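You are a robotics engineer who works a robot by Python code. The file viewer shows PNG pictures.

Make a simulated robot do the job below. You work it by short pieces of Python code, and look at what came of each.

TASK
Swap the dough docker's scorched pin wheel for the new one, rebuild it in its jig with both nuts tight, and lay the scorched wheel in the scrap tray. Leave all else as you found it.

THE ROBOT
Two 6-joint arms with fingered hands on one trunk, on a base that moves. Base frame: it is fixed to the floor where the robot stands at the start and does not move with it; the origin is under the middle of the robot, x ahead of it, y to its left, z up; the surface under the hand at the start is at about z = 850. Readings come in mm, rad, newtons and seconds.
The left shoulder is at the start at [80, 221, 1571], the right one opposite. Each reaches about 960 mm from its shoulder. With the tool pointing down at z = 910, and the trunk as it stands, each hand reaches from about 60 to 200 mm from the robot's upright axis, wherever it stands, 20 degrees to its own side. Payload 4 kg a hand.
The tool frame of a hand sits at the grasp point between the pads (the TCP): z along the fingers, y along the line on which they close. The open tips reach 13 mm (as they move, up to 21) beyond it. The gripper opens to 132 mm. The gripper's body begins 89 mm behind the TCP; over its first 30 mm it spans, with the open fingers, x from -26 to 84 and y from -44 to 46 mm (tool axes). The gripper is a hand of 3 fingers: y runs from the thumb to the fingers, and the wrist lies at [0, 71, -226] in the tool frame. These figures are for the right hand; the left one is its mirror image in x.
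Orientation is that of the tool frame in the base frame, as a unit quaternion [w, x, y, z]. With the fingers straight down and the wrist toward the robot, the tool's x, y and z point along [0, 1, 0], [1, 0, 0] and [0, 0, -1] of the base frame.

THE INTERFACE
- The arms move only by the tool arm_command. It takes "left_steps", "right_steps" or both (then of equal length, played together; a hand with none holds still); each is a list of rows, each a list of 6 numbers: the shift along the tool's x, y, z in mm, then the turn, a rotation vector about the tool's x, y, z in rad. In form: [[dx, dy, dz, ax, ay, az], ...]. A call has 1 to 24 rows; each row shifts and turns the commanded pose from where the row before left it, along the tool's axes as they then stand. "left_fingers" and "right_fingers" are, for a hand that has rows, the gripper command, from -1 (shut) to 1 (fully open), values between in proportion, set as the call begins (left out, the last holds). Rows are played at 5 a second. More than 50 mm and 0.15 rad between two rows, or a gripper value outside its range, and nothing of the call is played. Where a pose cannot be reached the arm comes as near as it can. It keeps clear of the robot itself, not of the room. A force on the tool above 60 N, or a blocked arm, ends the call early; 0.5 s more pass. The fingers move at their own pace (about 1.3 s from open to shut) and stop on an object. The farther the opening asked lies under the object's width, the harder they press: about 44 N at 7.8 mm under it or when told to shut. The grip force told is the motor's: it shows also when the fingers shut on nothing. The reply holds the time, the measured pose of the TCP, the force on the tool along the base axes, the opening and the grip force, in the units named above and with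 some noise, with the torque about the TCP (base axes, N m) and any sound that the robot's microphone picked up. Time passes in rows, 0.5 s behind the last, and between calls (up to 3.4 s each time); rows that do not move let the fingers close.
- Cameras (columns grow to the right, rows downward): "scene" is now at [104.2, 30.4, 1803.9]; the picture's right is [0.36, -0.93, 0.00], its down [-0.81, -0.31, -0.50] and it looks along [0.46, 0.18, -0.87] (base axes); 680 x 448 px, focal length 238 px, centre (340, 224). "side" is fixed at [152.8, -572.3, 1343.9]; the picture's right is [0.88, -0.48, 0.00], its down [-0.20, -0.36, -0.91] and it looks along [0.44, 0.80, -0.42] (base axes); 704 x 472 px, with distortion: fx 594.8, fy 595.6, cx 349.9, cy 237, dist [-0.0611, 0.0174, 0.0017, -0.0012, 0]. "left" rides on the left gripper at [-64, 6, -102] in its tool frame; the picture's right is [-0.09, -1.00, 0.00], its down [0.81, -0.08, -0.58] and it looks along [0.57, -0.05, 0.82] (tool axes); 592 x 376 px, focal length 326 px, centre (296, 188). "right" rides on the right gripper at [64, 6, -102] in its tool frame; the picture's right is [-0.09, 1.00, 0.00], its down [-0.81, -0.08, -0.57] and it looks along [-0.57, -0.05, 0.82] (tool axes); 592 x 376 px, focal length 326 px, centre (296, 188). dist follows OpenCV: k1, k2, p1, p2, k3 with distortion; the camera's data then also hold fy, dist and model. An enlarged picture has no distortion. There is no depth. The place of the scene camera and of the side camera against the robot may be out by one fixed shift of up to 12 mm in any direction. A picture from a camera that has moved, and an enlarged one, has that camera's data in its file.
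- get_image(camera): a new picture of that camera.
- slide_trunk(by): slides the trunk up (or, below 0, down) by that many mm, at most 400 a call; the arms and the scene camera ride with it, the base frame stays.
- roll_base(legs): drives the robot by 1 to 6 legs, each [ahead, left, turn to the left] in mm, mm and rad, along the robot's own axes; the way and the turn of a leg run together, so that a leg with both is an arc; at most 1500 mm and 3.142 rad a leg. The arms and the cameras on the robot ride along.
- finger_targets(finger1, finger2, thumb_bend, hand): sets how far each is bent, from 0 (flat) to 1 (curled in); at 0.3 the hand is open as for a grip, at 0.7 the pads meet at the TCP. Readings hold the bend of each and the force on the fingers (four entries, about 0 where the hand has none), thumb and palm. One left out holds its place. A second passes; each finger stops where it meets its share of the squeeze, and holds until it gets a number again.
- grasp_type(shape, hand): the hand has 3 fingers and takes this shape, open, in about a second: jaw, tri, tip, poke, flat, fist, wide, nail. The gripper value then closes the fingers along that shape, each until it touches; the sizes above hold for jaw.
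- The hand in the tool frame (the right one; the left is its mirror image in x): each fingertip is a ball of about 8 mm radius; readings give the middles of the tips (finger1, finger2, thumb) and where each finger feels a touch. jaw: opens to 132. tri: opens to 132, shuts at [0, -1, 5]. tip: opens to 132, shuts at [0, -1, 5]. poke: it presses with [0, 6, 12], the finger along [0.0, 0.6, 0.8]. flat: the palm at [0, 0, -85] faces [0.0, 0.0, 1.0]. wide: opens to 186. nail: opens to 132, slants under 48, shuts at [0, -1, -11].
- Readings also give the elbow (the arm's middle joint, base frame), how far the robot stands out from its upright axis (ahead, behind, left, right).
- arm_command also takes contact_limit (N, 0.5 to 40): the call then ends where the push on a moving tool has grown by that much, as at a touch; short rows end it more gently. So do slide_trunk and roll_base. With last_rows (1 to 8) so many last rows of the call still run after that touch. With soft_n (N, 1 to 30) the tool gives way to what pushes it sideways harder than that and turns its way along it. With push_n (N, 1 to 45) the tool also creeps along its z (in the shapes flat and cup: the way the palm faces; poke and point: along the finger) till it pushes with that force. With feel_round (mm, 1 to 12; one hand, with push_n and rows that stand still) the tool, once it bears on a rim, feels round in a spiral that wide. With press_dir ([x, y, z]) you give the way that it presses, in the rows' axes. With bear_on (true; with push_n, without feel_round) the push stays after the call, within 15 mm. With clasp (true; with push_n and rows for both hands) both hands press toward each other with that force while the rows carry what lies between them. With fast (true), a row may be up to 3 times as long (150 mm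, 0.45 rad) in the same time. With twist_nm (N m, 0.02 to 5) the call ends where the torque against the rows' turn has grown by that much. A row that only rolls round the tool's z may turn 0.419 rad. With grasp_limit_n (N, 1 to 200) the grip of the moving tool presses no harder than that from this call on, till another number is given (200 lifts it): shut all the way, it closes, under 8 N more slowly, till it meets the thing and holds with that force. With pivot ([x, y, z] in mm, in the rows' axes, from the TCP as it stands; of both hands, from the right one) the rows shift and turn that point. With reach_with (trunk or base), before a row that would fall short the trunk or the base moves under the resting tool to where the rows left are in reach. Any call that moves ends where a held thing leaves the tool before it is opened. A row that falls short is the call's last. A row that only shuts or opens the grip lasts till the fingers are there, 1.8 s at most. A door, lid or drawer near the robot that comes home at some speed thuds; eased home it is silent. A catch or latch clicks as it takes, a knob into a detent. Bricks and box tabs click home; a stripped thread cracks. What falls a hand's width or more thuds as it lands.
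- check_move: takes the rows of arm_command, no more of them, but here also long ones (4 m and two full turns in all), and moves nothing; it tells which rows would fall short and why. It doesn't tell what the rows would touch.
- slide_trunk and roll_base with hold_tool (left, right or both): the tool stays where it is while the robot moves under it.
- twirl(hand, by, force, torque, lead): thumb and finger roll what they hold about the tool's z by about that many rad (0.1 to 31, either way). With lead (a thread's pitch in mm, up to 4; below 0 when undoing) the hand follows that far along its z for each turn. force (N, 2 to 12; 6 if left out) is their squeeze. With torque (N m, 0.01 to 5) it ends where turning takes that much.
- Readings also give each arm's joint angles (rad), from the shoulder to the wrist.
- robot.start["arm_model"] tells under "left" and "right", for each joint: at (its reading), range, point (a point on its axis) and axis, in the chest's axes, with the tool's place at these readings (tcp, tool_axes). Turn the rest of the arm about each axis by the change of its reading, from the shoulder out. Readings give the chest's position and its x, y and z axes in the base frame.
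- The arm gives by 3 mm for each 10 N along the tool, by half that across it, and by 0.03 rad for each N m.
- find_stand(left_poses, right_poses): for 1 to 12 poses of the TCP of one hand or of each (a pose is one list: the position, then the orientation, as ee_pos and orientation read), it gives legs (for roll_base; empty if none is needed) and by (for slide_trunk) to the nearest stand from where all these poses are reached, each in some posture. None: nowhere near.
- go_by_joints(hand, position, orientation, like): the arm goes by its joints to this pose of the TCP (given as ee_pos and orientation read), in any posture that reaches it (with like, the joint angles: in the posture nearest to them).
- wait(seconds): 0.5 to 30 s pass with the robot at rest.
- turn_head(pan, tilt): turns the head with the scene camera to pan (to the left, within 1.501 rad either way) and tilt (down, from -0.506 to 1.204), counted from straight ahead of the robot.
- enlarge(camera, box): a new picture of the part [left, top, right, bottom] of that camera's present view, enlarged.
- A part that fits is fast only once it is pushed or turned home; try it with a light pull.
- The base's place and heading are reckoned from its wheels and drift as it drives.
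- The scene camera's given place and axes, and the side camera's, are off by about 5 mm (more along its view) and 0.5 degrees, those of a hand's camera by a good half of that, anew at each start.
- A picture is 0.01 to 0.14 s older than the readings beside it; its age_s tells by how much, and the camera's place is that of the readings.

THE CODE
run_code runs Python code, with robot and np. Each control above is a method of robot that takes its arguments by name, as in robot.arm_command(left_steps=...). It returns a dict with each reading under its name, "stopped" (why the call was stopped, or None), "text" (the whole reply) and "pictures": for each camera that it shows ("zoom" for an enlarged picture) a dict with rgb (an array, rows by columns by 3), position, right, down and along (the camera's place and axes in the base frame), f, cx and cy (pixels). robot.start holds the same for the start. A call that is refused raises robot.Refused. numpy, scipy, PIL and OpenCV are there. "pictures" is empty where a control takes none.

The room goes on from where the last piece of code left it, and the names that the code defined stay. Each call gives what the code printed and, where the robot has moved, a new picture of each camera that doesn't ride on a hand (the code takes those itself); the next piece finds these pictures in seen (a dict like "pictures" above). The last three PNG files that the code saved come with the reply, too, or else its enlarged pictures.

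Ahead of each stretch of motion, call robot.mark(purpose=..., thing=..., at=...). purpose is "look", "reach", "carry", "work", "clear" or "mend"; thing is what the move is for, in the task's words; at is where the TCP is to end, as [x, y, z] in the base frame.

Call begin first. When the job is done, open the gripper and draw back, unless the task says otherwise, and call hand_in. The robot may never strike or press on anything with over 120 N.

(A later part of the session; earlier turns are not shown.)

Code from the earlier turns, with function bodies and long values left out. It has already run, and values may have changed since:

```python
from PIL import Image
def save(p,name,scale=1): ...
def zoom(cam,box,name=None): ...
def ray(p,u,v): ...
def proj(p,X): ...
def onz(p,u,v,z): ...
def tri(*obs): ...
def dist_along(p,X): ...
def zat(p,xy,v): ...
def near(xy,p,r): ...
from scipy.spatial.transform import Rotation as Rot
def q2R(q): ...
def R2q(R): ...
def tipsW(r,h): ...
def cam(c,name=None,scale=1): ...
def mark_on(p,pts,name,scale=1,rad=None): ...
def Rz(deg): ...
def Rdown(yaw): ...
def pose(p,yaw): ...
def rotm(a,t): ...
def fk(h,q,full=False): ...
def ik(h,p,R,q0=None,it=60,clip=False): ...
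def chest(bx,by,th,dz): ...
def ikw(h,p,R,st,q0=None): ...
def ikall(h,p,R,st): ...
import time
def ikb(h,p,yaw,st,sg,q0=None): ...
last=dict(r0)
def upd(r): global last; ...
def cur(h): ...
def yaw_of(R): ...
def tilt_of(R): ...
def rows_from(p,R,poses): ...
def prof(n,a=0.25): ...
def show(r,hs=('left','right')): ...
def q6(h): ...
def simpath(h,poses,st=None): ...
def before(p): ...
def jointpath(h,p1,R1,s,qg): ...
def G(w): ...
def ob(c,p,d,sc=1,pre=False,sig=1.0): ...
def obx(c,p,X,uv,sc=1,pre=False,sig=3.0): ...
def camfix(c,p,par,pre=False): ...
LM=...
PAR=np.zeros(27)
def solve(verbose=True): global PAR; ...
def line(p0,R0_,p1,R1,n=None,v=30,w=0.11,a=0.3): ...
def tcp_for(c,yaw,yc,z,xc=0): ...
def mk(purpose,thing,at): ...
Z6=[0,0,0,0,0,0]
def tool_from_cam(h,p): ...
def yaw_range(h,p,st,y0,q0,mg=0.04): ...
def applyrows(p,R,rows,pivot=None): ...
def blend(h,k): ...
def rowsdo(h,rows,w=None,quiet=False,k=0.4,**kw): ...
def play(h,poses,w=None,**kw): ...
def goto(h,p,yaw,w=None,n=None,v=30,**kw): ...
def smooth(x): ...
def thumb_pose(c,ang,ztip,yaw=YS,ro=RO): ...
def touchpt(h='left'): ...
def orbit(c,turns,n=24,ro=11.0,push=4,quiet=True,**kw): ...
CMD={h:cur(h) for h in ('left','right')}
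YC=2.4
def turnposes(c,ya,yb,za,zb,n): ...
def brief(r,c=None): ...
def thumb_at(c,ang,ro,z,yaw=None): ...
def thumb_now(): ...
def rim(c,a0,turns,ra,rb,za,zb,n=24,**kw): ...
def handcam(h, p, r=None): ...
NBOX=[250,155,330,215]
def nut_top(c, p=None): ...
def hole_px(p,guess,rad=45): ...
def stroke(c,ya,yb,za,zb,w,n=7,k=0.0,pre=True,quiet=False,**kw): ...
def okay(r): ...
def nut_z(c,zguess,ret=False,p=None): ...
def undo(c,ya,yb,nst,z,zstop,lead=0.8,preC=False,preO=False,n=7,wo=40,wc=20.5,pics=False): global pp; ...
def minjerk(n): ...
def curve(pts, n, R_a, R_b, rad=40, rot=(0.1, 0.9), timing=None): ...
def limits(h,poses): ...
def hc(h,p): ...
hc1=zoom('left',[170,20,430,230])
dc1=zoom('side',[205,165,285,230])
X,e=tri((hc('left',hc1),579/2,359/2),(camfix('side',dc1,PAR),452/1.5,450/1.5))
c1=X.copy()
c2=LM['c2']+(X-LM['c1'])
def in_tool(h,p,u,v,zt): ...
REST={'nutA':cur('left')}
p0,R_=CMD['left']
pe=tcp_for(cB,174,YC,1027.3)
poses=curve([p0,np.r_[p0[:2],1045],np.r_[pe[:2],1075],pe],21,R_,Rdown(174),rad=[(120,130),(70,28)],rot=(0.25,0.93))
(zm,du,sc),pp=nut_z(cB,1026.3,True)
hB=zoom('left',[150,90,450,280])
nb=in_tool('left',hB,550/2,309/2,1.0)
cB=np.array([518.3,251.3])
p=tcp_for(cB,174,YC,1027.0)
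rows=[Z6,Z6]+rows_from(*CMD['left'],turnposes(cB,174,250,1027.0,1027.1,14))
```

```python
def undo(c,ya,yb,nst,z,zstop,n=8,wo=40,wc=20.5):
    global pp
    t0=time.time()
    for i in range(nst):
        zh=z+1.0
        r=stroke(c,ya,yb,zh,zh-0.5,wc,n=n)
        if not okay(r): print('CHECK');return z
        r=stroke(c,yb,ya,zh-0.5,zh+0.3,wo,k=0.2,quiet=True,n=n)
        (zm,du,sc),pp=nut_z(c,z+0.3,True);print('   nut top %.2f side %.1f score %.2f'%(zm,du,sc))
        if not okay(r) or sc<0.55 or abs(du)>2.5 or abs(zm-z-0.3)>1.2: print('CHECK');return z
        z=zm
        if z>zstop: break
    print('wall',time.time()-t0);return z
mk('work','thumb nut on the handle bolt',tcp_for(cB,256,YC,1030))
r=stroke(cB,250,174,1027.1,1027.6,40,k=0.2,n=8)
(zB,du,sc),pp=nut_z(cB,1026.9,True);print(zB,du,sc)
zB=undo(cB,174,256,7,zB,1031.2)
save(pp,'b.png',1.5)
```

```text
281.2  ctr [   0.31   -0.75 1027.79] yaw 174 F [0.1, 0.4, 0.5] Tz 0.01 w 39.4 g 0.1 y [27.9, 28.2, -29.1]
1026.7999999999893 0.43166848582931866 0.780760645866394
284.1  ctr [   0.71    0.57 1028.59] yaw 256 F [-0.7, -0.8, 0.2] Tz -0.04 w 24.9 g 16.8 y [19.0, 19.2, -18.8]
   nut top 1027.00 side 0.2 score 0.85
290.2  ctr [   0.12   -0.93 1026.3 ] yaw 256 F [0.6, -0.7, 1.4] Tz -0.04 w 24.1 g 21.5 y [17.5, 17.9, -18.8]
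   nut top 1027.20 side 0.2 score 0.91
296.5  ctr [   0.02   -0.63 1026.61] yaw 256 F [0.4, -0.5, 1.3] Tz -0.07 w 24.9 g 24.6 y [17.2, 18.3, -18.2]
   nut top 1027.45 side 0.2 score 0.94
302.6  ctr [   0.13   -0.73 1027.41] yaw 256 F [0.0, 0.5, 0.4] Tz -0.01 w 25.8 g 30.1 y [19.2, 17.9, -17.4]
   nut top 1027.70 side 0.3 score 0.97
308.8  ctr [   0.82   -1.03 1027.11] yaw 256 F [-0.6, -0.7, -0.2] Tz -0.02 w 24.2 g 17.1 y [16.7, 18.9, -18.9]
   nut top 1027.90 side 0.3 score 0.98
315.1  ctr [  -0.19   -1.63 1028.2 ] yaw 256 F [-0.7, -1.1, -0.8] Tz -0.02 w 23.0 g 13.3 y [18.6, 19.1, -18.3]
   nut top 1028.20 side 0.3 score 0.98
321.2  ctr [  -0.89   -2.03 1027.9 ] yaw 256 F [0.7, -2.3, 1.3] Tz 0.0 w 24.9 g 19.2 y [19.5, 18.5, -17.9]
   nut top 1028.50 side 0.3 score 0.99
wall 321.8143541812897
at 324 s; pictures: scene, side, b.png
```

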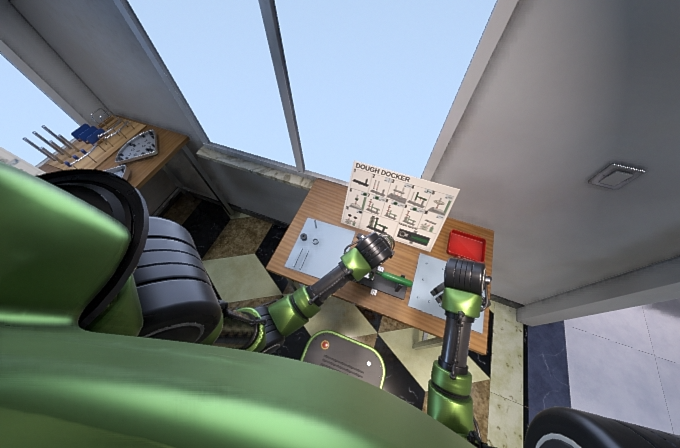

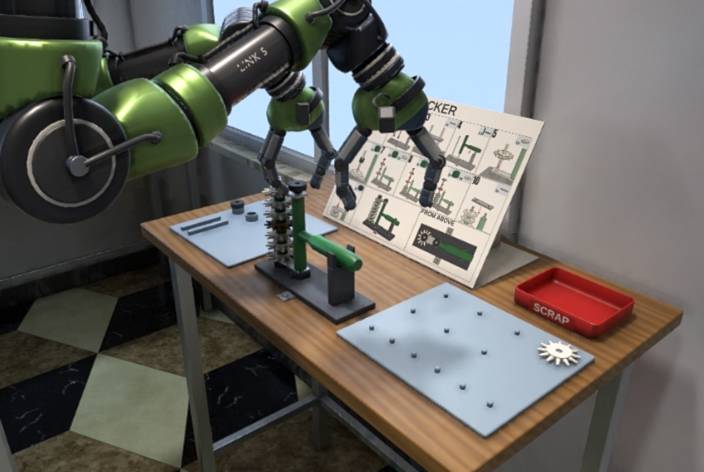

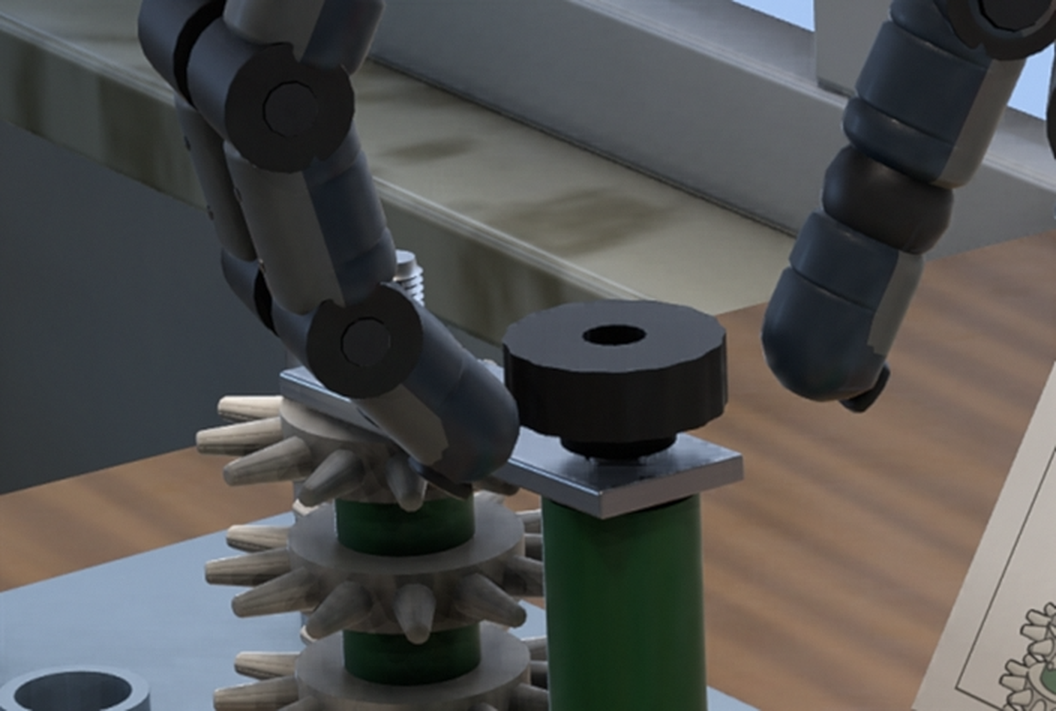

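```python
mk('work','thumb nut on the handle bolt',tcp_for(cB,256,YC,1032))
zB=undo(cB,174,256,9,zB,1030.9)
save(pp,'b.png',1.5)
```

```text
327.3  ctr [  -0.38   -1.93 1028.01] yaw 256 F [-0.8, -0.5, 0.7] Tz -0.03 w 25.4 g 27.2 y [18.5, 18.0, -17.1]
   nut top 1028.75 side 0.3 score 0.99
333.6  ctr [  -2.08   -2.23 1029.6 ] yaw 256 F [0.9, -0.4, 3.5] Tz -0.03 w 22.8 g 15.5 y [17.6, 17.9, -18.7]
   nut top 1029.05 side 0.3 score 0.98
339.4  ctr [  -1.38   -2.63 1028.79] yaw 256 F [0.7, -0.1, -0.3] Tz -0.04 w 24.9 g 19.2 y [19.0, 18.0, -18.5]
   nut top 1029.35 side 0.3 score 0.99
345.8  ctr [  -0.78   -0.73 1028.7 ] yaw 256 F [-0.1, -0.4, -0.3] Tz -0.06 w 25.9 g 30.2 y [17.3, 18.0, -17.7]
   nut top 1029.60 side 0.3 score 0.99
351.8  ctr [  -0.98   -1.73 1027.59] yaw 256 F [-0.1, 0.3, -0.4] Tz -0.03 w 22.4 g 12.4 y [17.8, 19.1, -19.2]
   nut top 1029.90 side 0.3 score 0.98
357.8  ctr [  -0.57   -1.43 1028.81] yaw 256 F [0.3, -0.5, -0.5] Tz -0.07 w 24.5 g 17.3 y [19.1, 19.7, -18.2]
   nut top 1030.15 side 0.4 score 0.98
364.2  ctr [  -0.78   -1.93 1027.9 ] yaw 256 F [-0.8, -0.1, 0.6] Tz -0.02 w 23.7 g 19.1 y [19.4, 18.2, -17.7]
   nut top 1030.45 side 0.4 score 0.99
370.5  ctr [  -0.18   -2.13 1028.8 ] yaw 256 F [0.9, 0.3, 1.3] Tz -0.03 w 25.0 g 21.8 y [18.1, 17.7, -18.4]
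   nut top 1030.70 side 0.4 score 0.98
376.8  ctr [  -2.57   -1.43 1029.19] yaw 256 F [-0.3, -0.2, -0.9] Tz -0.05 w 23.6 g 18.9 y [18.6, 17.2, -17.8]
   nut top 1031.05 side 0.4 score 0.98
wall 429.91456937789917
at 380 s; pictures: scene, side, b.png
```

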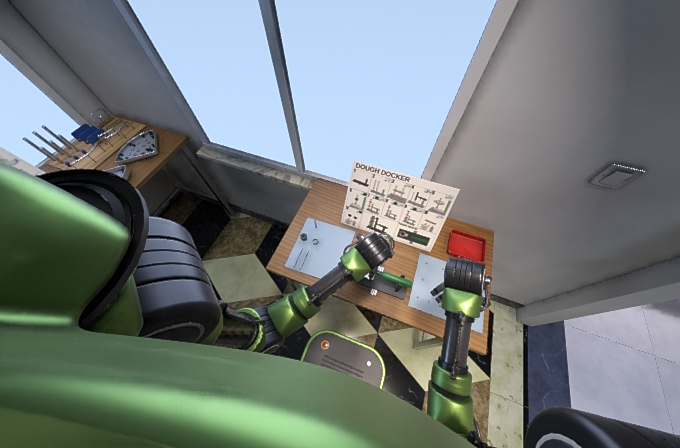

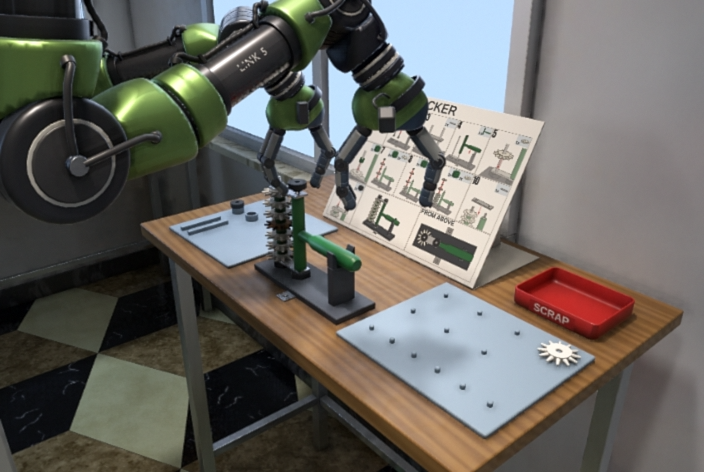

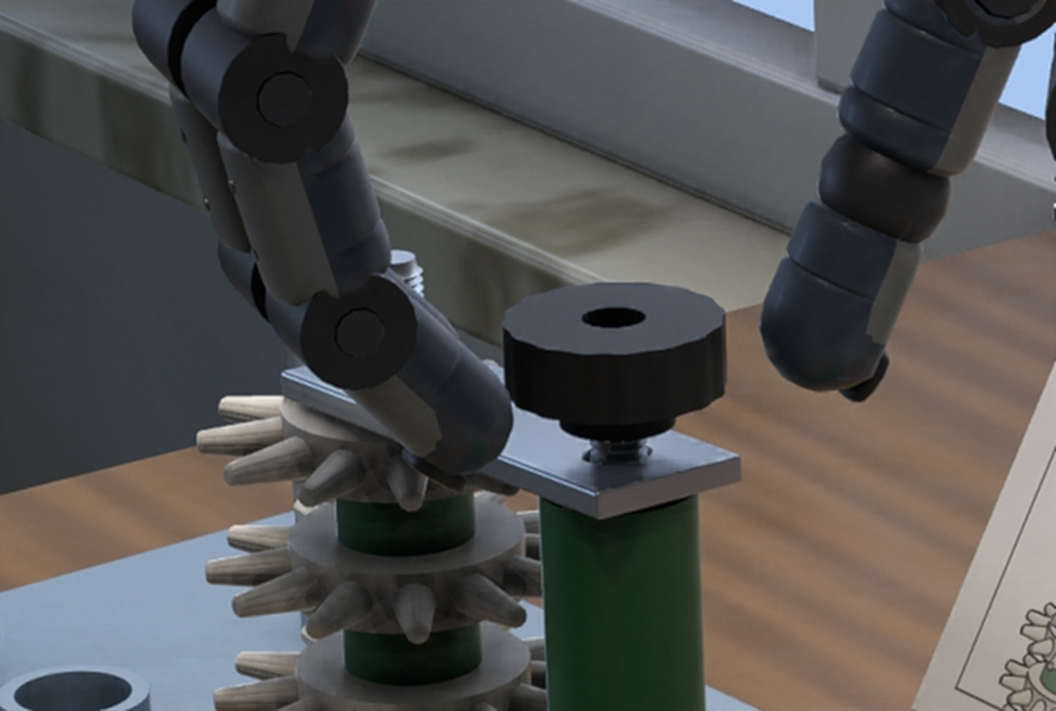

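```python
mk('work','thumb nut on the handle bolt',tcp_for(cB,245,YC,1034.5))
zB=undo(cB,174,256,1,zB,1033)
rows=[Z6]+rows_from(*CMD['left'],turnposes(cB,174,243,zB+0.8,zB+0.8,9))+[[0,0,-1.2,0,0,0],[0,0,-1.3,0,0,0],Z6,Z6]
r=rowsdo('left',rows,w=21,k=0.1,fast=True)
pq=zoom('side',NBOX)
Image.fromarray(np.hstack([pp['rgb'],pq['rgb']]).astype(np.uint8)).save('b.png')
save(zoom('left',[150,90,450,280]),'a.png',2)
```

```text
382.9  ctr [  -1.38   -1.93 1030.4 ] yaw 256 F [0.7, -0.9, 0.0] Tz -0.06 w 23.3 g 15.1 y [18.1, 19.4, -18.5]
   nut top 1031.30 side 0.4 score 0.99
wall 47.51662254333496
t 390.3 stopped: None
left pos [518.2, 253.9, 1034.2] yaw 242.8 tilt [ 0.08 -0.14] F [0.3, -0.2, 1.3] T [-0.03, 0.0, 0.0] w 22.1 gf 6.7 tip
   tips [[-12.4, 19.3, 5.3], [11.8, 17.6, 4.6], [0.2, -20.2, 3.5]] ff [3.9, 3.5, 0.0, 0.0, 6.4, 0.0] q [-0.721, 0.066, 0.0, 1.758, -0.719, -1.806, -1.684]
{'left_mean force': [0.36, -0.31, -0.03], 'left_touch': [[-8.3, 13.5, 4.4], [7.7, 13.2, 4.7], [0.3, -12.9, 4.0]], 'right_mean force': [0.24, 0.0, -0.23], "left joints allow a turn about the tool's z of": [1.222, -0.349]}
   err [-1.19  0.46 -0.4 ]
at 390 s; pictures: scene, side, b.png, a.png
```

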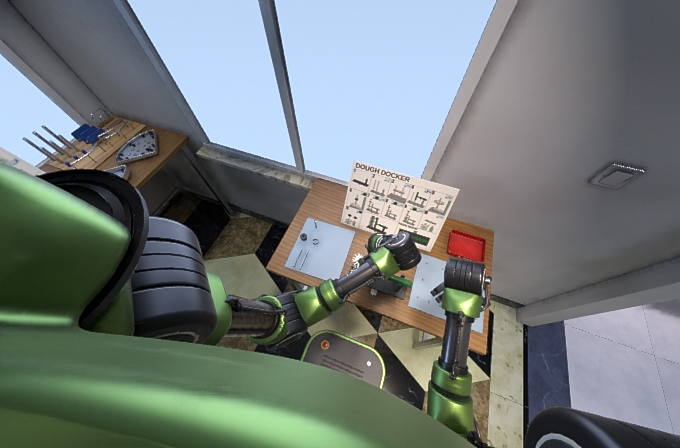

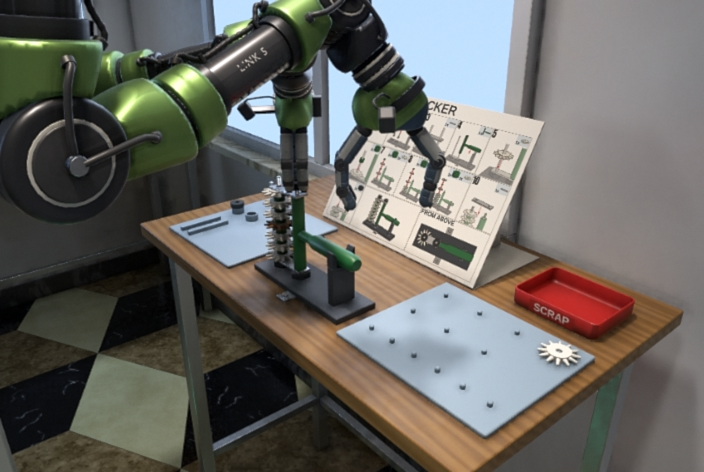

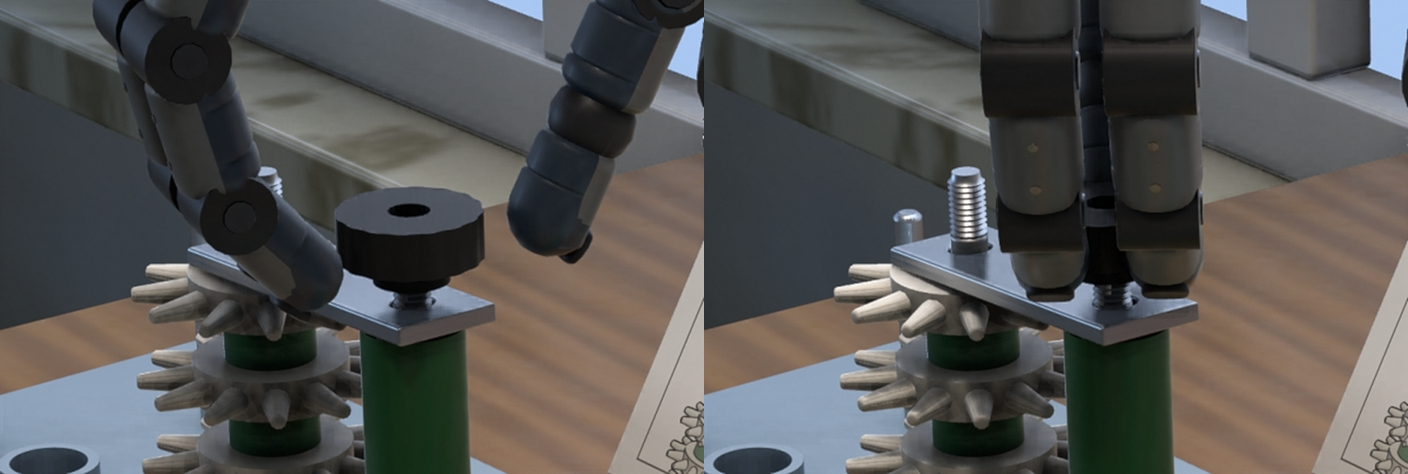

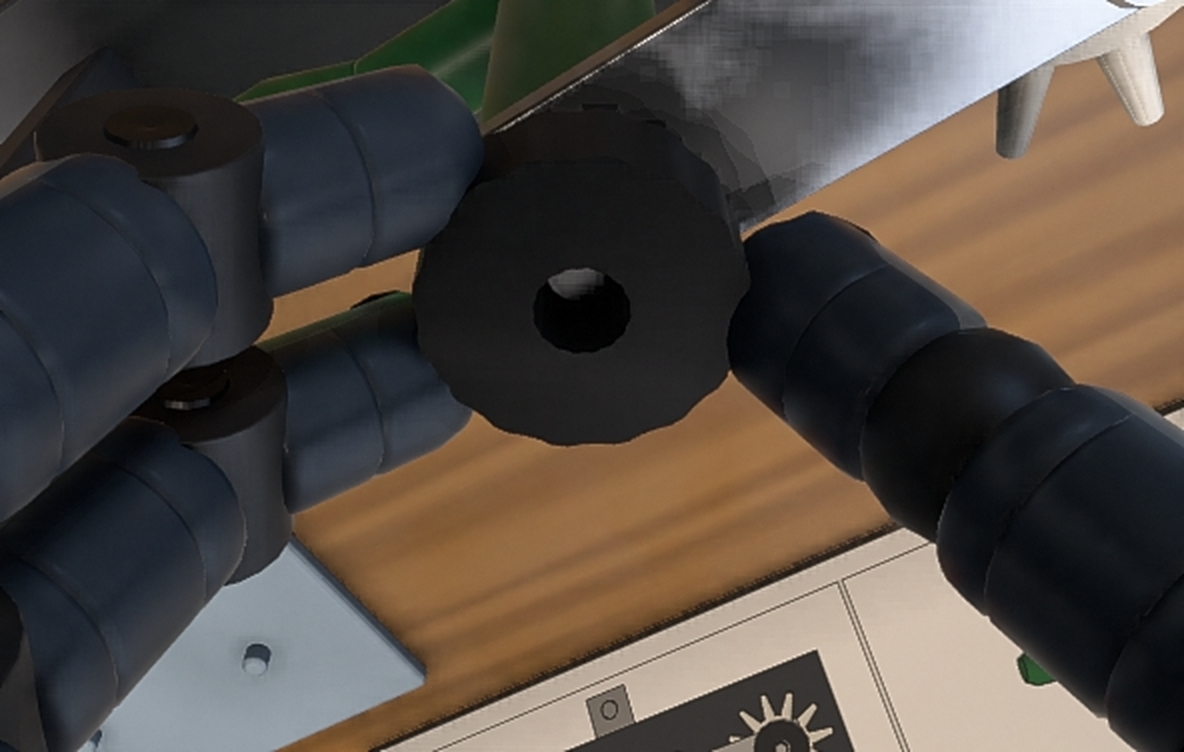

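```python
mk('carry','thumb nut on the handle bolt',tcp_for(c2,243,YC,881))
r=rowsdo('left',[[0,0,-1.5,0,0,0],[0,0,-2.5,0,0,0]],k=0.1)
pq=zoom('side',NBOX)
Image.fromarray(np.hstack([pp['rgb'],pq['rgb']]).astype(np.uint8)).save('b.png')
hB2=zoom('left',[150,90,450,280]);save(hB2,'a.png',2)
```

```text
t 391.3 stopped: None
left pos [517.8, 253.2, 1035.5] yaw 242.8 tilt [ 0.08 -0.14] F [-0.6, 0.0, -0.2] T [-0.01, -0.02, 0.01] w 22.7 gf 10.0 tip
   tips [[-12.4, 19.3, 5.3], [11.8, 17.6, 4.6], [0.6, -18.8, 3.8]] ff [5.8, 5.5, 0.0, 0.0, 10.3, 0.0] q [-0.719, 0.068, 0.0, 1.768, -0.721, -1.813, -1.691]
{'left_touch': [[-9.2, 14.5, 5.2], [8.1, 12.4, 5.7], [0.4, -12.4, 3.1]], "left joints allow a turn about the tool's z of": [1.222, -0.175]}
   err [-1.47 -0.29 -3.06]
at 391 s; pictures: scene, side, b.png, a.png
```

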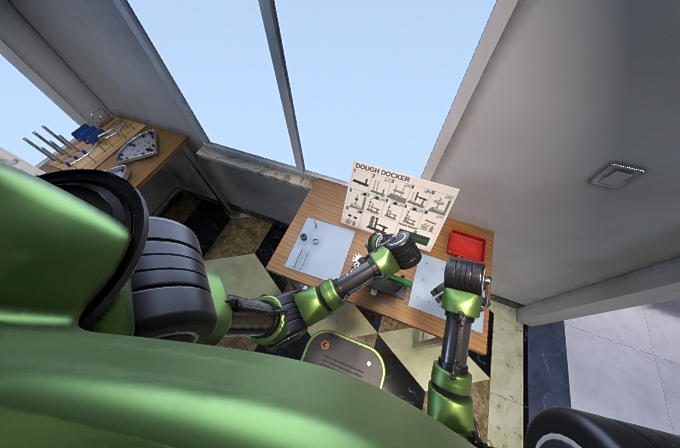

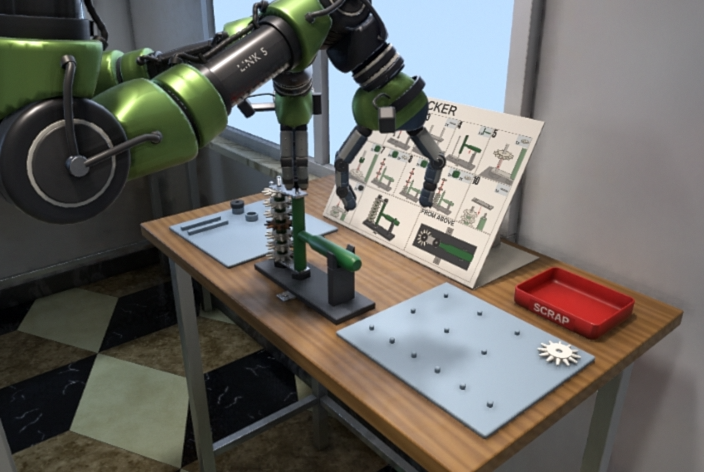

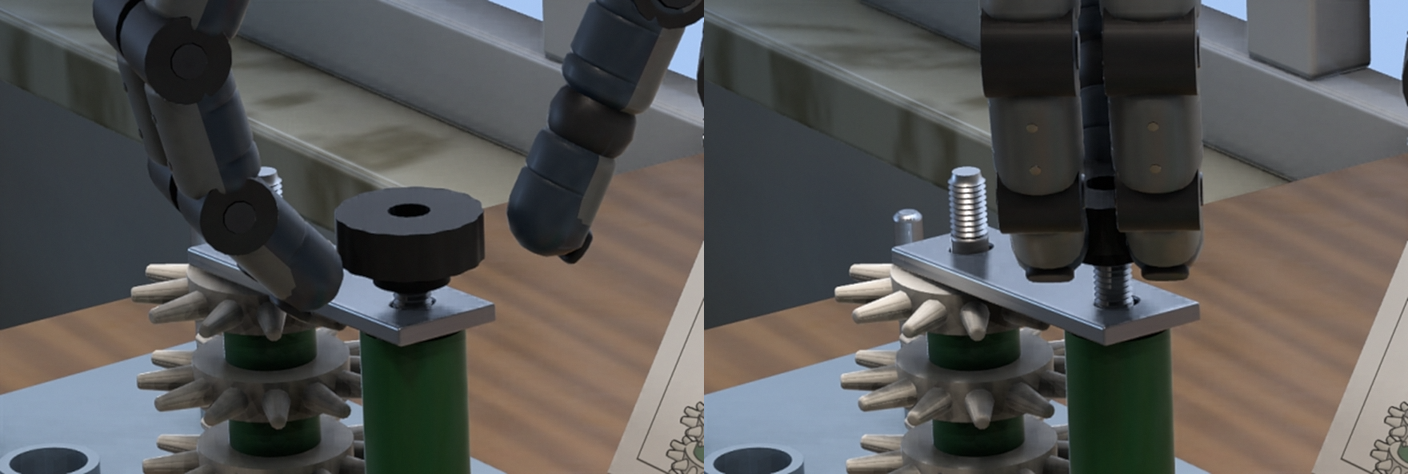

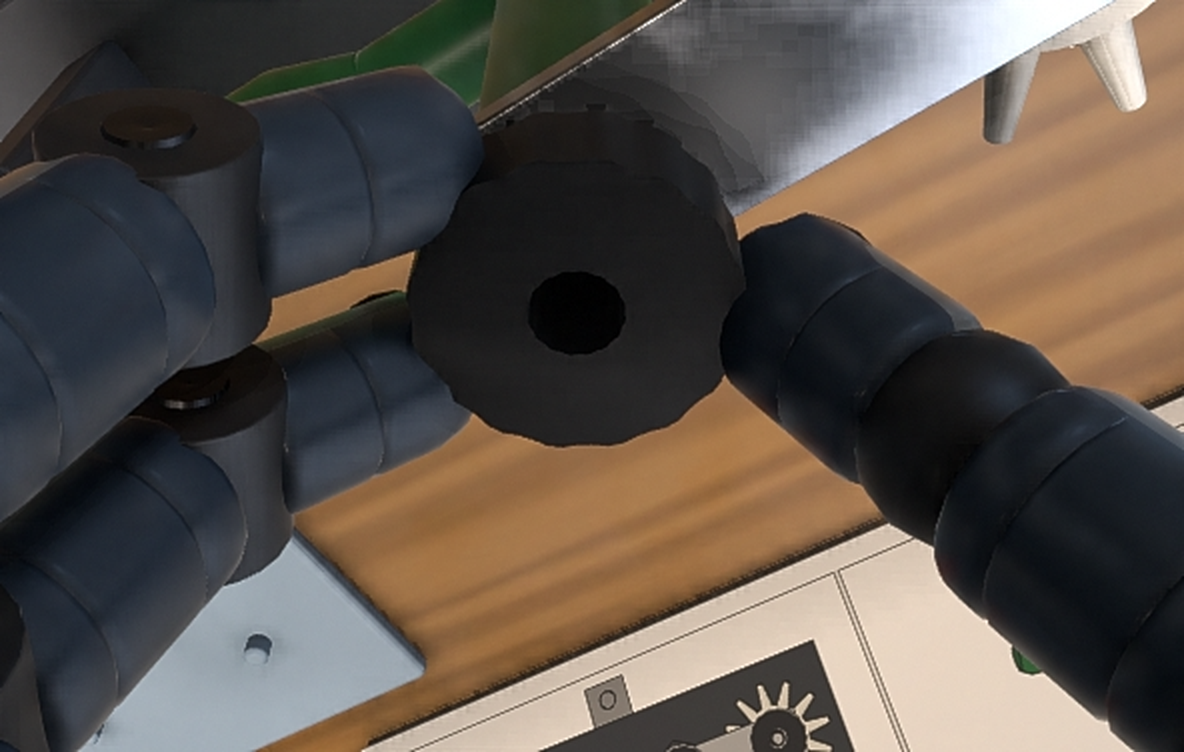

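```python
nb=in_tool('left',hB2,577/2,312/2,0.3);print(nb)
p0,R_=CMD['left'];pe=tcp_for(c2,245,nb[1],900,xc=nb[0])
poses=curve([p0,np.r_[p0[:2],1070],np.r_[pe[:2],1060],pe],20,R_,Rdown(245),rad=[(14,50),(120,110)])
print(limits('left',poses));print(np.array([p for p,R in poses])[:14])
mk('carry','thumb nut on the handle bolt',tcp_for(c2,245,YC,880))
r=play('left',poses+[poses[-1]],k=0.2)
hc2=zoom('left',[170,20,430,230]);mark_on(hc('left',hc2),[c1,c2],'a.png',2,13.4)
```

```text
[-0.27  1.49  0.3 ]
(np.float64(35.7), np.float64(0.004), np.float64(0.15), np.float64(0.0))
[[ 519.12  253.46 1040.04]
 [ 519.12  253.46 1046.04]
 [ 519.13  253.54 1056.84]
 [ 519.85  265.37 1065.91]
 [ 521.11  285.98 1068.32]
 [ 522.66  311.32 1067.96]
 [ 524.45  340.58 1066.93]
 [ 526.43  372.96 1065.79]
 [ 528.54  407.5  1064.57]
 [ 530.72  443.04 1061.89]
 [ 532.82  477.38 1052.6 ]
 [ 534.6   506.47 1034.29]
 [ 535.77  525.63 1008.36]
 [ 536.32  534.6   980.52]]
t 396.0 stopped: None
left pos [534.4, 536.9, 899.5] yaw 244.8 tilt [-0.16 -0.2 ] F [-0.2, -0.3, -0.1] T [-0.01, -0.01, 0.02] w 22.9 gf 11.4 tip
   tips [[-12.2, 17.5, 5.1], [11.8, 17.6, 4.6], [-0.4, -20.3, 3.7]] ff [5.3, 5.2, 0.0, 0.0, 9.3, 0.1] q [0.026, 0.003, 0.0, 1.443, -0.62, -1.072, -2.018]
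{'left_touch': [[-8.7, 13.3, 4.6], [8.2, 13.2, 5.1], [-0.2, -13.3, 4.7]], "left joints allow a turn about the tool's z of": [0.698, -1.92]}
   err [-2.08 -0.42 -0.5 ]
at 396 s; pictures: scene, side, a.png
```

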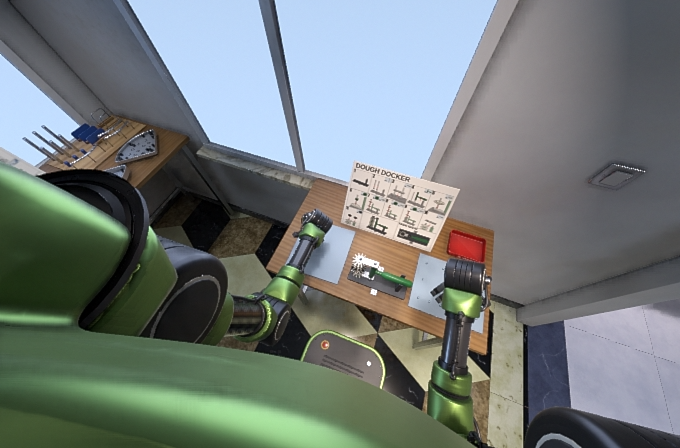

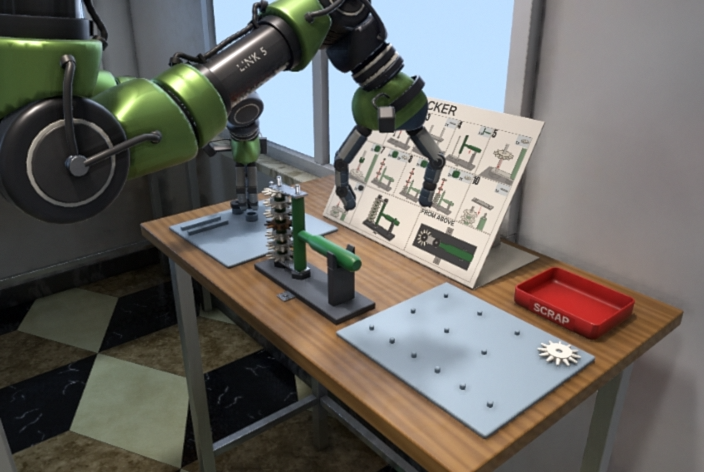

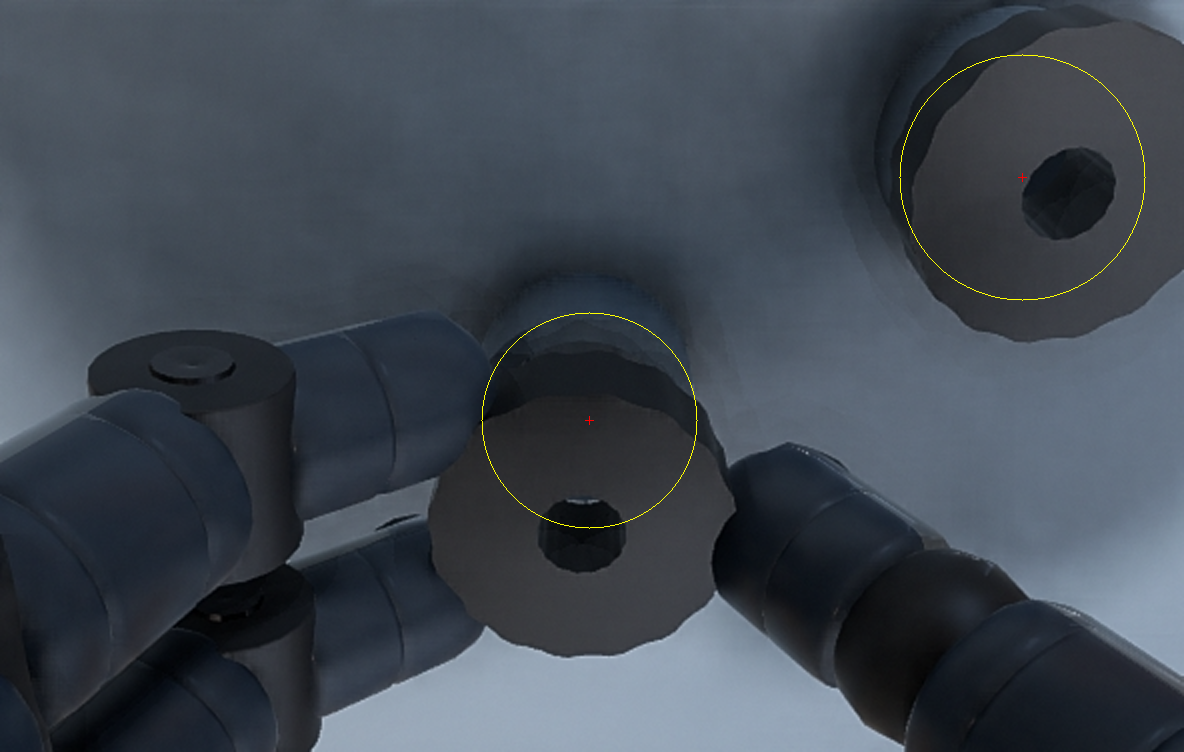

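```python
blend('left',0.5)
p=tcp_for(c2,245,nb[1],878.5,xc=nb[0])
r=play('left',line(*CMD['left'],p,Rdown(245),n=6,a=0.35),contact_limit=3,k=0.3)
REST['nutB']=cur('left')
dP=zoom('side',NBOX);save(dP,'b.png',1.5)
sP=zoom('scene',[345,250,395,283]);save(sP,'a.png',1.5)
```

```text
t 397.9 stopped: stopped in row 6 (left hand): the force on the tool changed by as much as was asked; the commanded pose now lies on the row's line, as far along as the tool got
left pos [537.2, 537.6, 881.9] yaw 245.0 tilt [ 0.2  -0.16] F [-0.9, 0.0, 0.6] T [-0.02, -0.03, -0.03] w 23.0 gf 8.0 tip
   tips [[-12.2, 17.5, 5.1], [11.2, 17.1, 4.9], [0.3, -20.0, 4.1]] ff [4.3, 4.2, 0.0, 0.1, 7.4, 0.0] q [0.023, 0.016, 0.0, 1.374, -0.648, -1.028, -1.962]
{'left_touch': [[-9.0, 13.0, 4.8], [7.9, 12.0, 5.7], [-0.3, -13.8, 3.7]], "left joints allow a turn about the tool's z of": [0.698, -5.411], 'stopped in row 6 (left hand)': "the force on the tool changed by as much as was asked; the commanded pose now lies on the row's line, as far along as the tool got"}
   err [0.72 0.28 3.4 ]
at 398 s; pictures: scene, side, b.png, a.png
```

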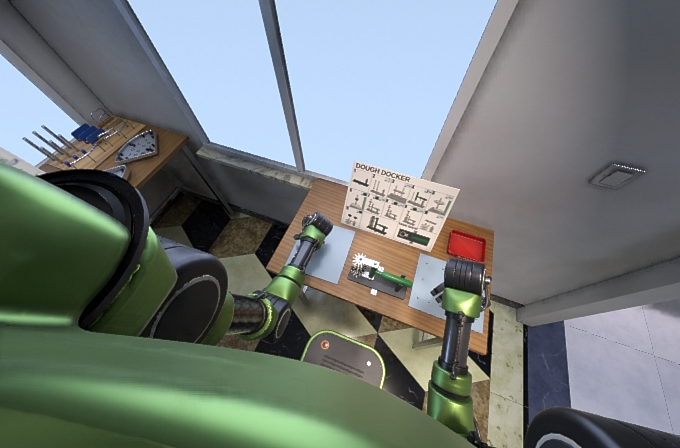

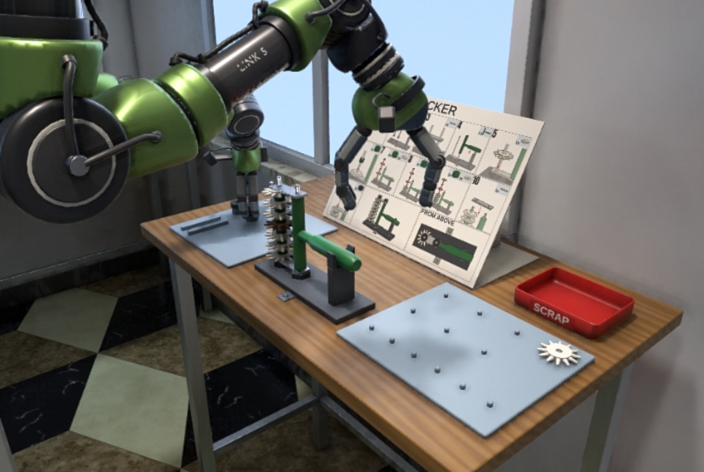

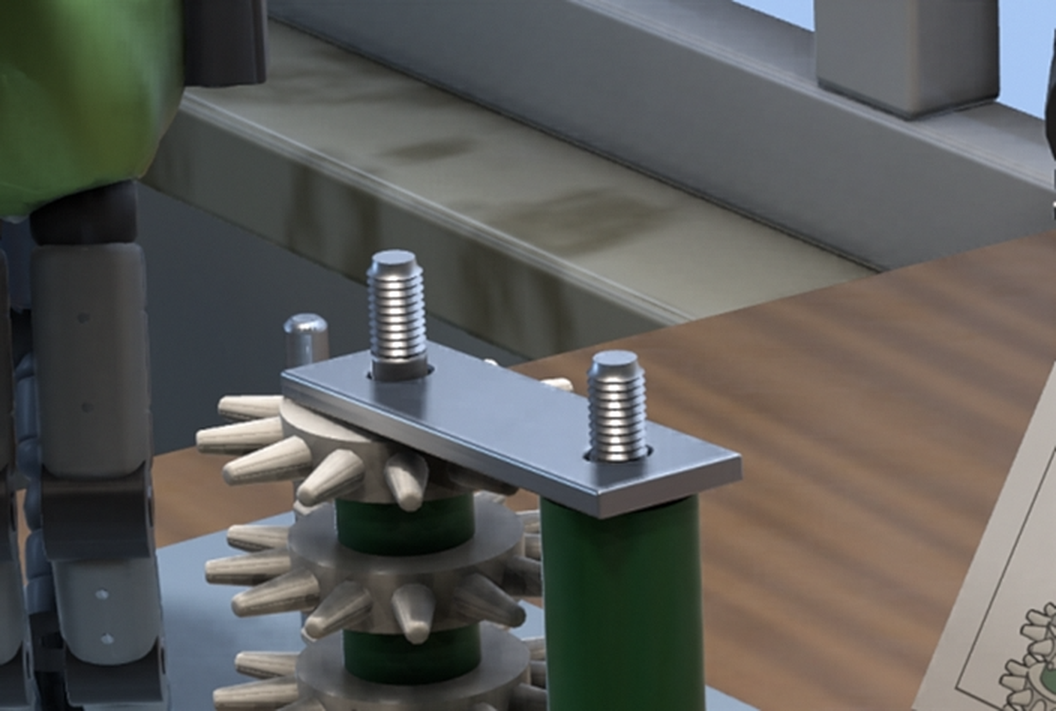

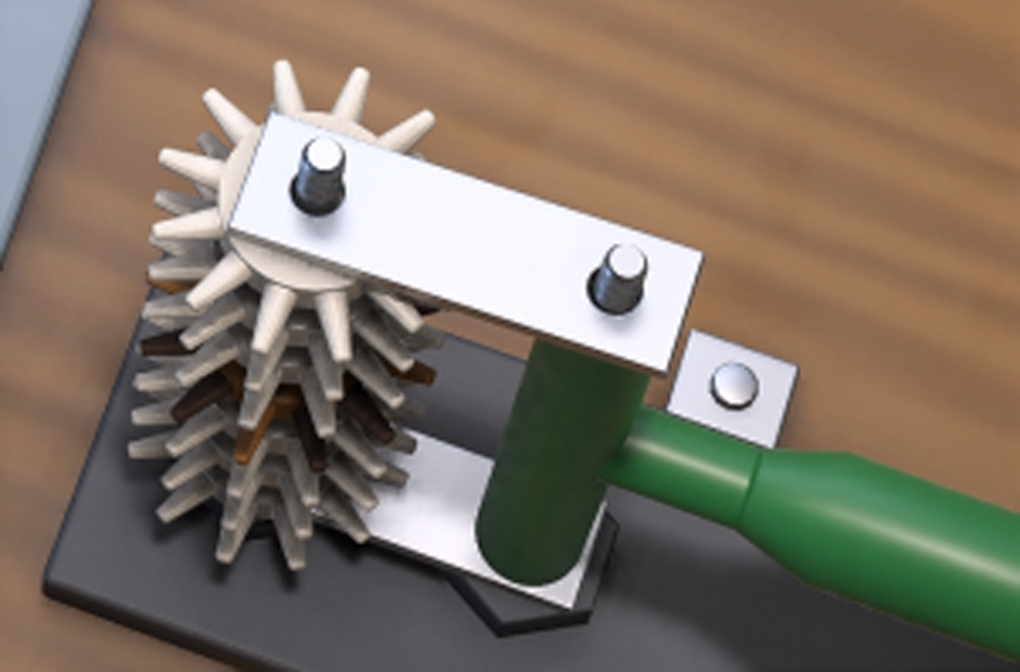

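```python
qs,qd=camfix('scene',sP,PAR),camfix('side',dP,PAR)
def T2(a,b): return tri((qs,a[0]/1.5,a[1]/1.5),(qd,b[0]/1.5,b[1]/1.5))
tA=T2((324,155),(394,257));tB=T2((626,261),(614,358));print(tA,tB)
k1=T2((229,229),(281,372));k2=T2((667,372),(598,495));k3=T2((703,252),(741,455));print(k1,k2,k3)
dv=tA[0]-LM['A'];print('offset',dv,tB[0]-LM['B'])
ctr=tA[0][:2]
for uv in [(258,350),(342,358),(417,328),(192,302),(155,230),(162,156),(207,93),(282,63),(361,70),(431,114)]:
    X=onz(qs,uv[0]/1.5,uv[1]/1.5,1001+dv[2]);d=X[:2]-ctr;print(np.round(np.linalg.norm(d),1),np.round(np.degrees(np.arctan2(d[1],d[0]))%360,1),end=' | ')
save(zoom('side',[215,185,285,232]),'b.png',1.5);save(zoom('left',[170,60,430,260]),'a.png',2)
```

```text
(array([ 508.17,  304.1 , 1025.56]), [0.07, 0.07]) (array([ 517.75,  249.79, 1025.71]), [0.03, 0.03])
(array([ 494.08,  314.19, 1007.64]), [0.02, 0.02]) (array([ 508.42,  235.29, 1012.39]), [0.2, 0.2]) (array([ 531.69,  239.71, 1012.41]), [0.08, 0.08])
offset [-0.57 -1.44 -0.1 ] [-0.65 -0.89 -0.12]
29.1 188.8 | 28.7 218.6 | 28.7 248.3 | 28.8 159.8 | 29.0 129.8 | 28.8 101.1 | 28.8 71.0 | 28.4 40.4 | 28.4 10.8 | 28.5 340.2 |
at 398 s; pictures: b.png, a.png
```

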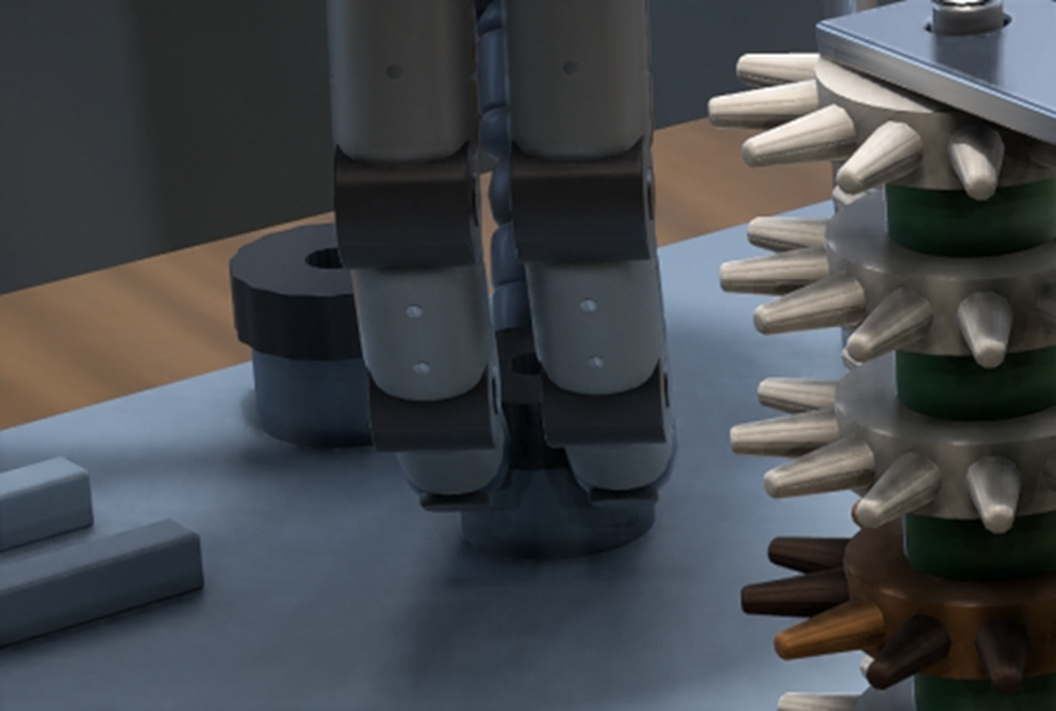

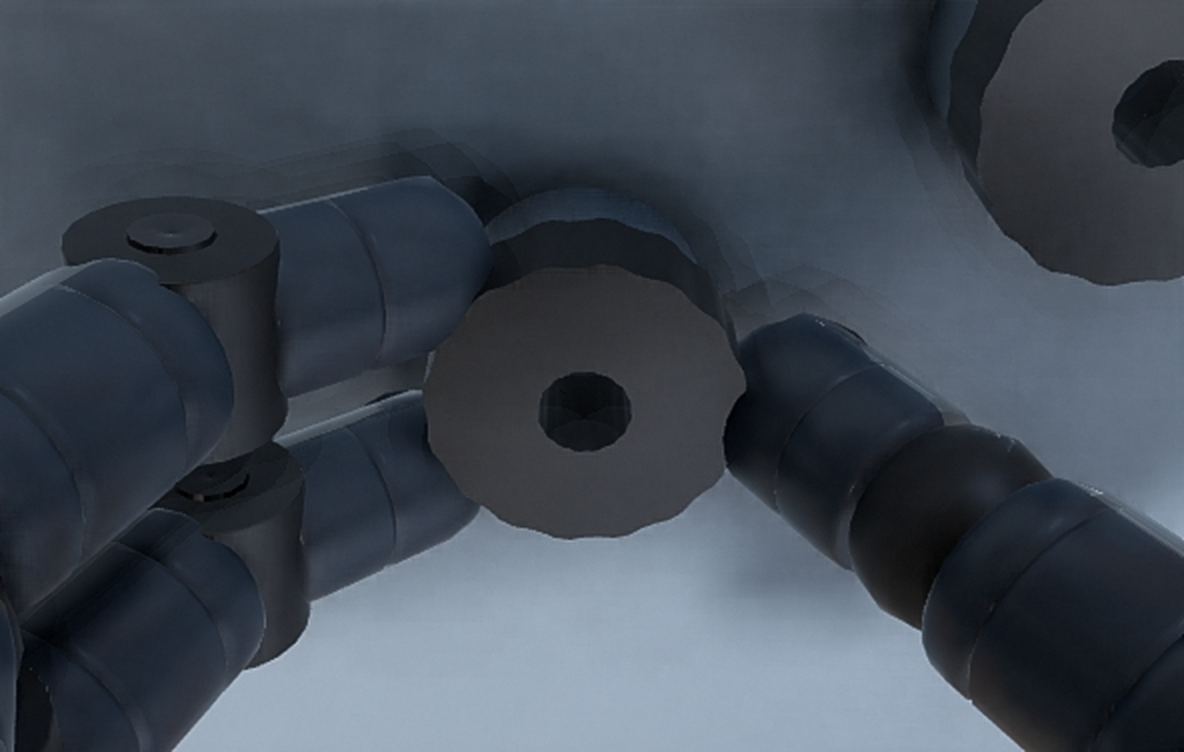

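```python
uAB=np.array([np.cos(np.radians(280.3)),np.sin(np.radians(280.3)),0]);nAB=np.array([np.cos(np.radians(10.3)),np.sin(np.radians(10.3)),0])
Rsl=Rot.from_rotvec(np.cross(uAB,[0,0,1])*np.radians(3.4)).as_matrix();print(Rsl@uAB)
RPL=Rsl@Rdown(190.3);gpl=np.array([515.9,265.0,1008.9]);pPL=gpl-RPL@[0,0,4.2]
p0,R_=CMD['left'];p0=p0-[0,0,1.0];CMD['left']=(p0,R_)
pe=pPL+[0,0,3]
poses=curve([p0,np.r_[p0[:2],1050],np.r_[pe[:2],1078],pe],21,R_,RPL,rad=[(120,120),(60,30)],rot=(0.25,0.9))
print(limits('left',poses));print(np.array([p for p,R in poses])[9:])
mk('reach','top plate',pPL)
r=play('left',[(p0,R_)]+poses+[poses[-1]],w=41,k=0.4)
hp1=zoom('left',[150,40,450,280]);save(hp1,'a.png',2)
dp1=zoom('side',NBOX);mark_on(camfix('side',dp1,PAR),list(tipsW(last,'left')),'b.png',1.5,8)
```

```text
[ 0.18 -0.98  0.06]
(np.float64(35.9), np.float64(0.118), np.float64(0.45), np.float64(0.0))
[[ 531.14  460.29 1053.34]
 [ 528.41  425.38 1061.35]
 [ 525.65  390.21 1065.15]
 [ 523.01  356.5  1068.62]
 [ 520.55  325.21 1071.84]
 [ 518.35  297.05 1072.55]
 [ 516.55  274.07 1065.7 ]
 [ 515.86  265.29 1048.8 ]
 [ 515.86  265.25 1033.73]
 [ 515.86  265.25 1023.48]
 [ 515.86  265.25 1017.79]
 [ 515.86  265.25 1016.09]]
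t 403.4 stopped: None
left pos [516.9, 263.8, 1015.1] yaw 190.5 tilt [ 0.19 -2.99] F [-0.8, 0.0, 0.0] T [-0.01, 0.0, -0.01] w 41.7 gf 0.0 tip
   tips [[-11.5, 28.1, 4.8], [12.3, 29.2, 4.2], [0.1, -29.9, 3.4]] ff [0.0, 0.0, 0.0, 0.0, 0.0, 0.1] q [-0.597, -0.12, 0.0, 1.911, -0.363, -1.192, -2.491]
{"left joints allow a turn about the tool's z of": [0.349, -1.396]}
   err [ 1.04 -1.45 -0.99]
at 403 s; pictures: scene, side, a.png, b.png
```

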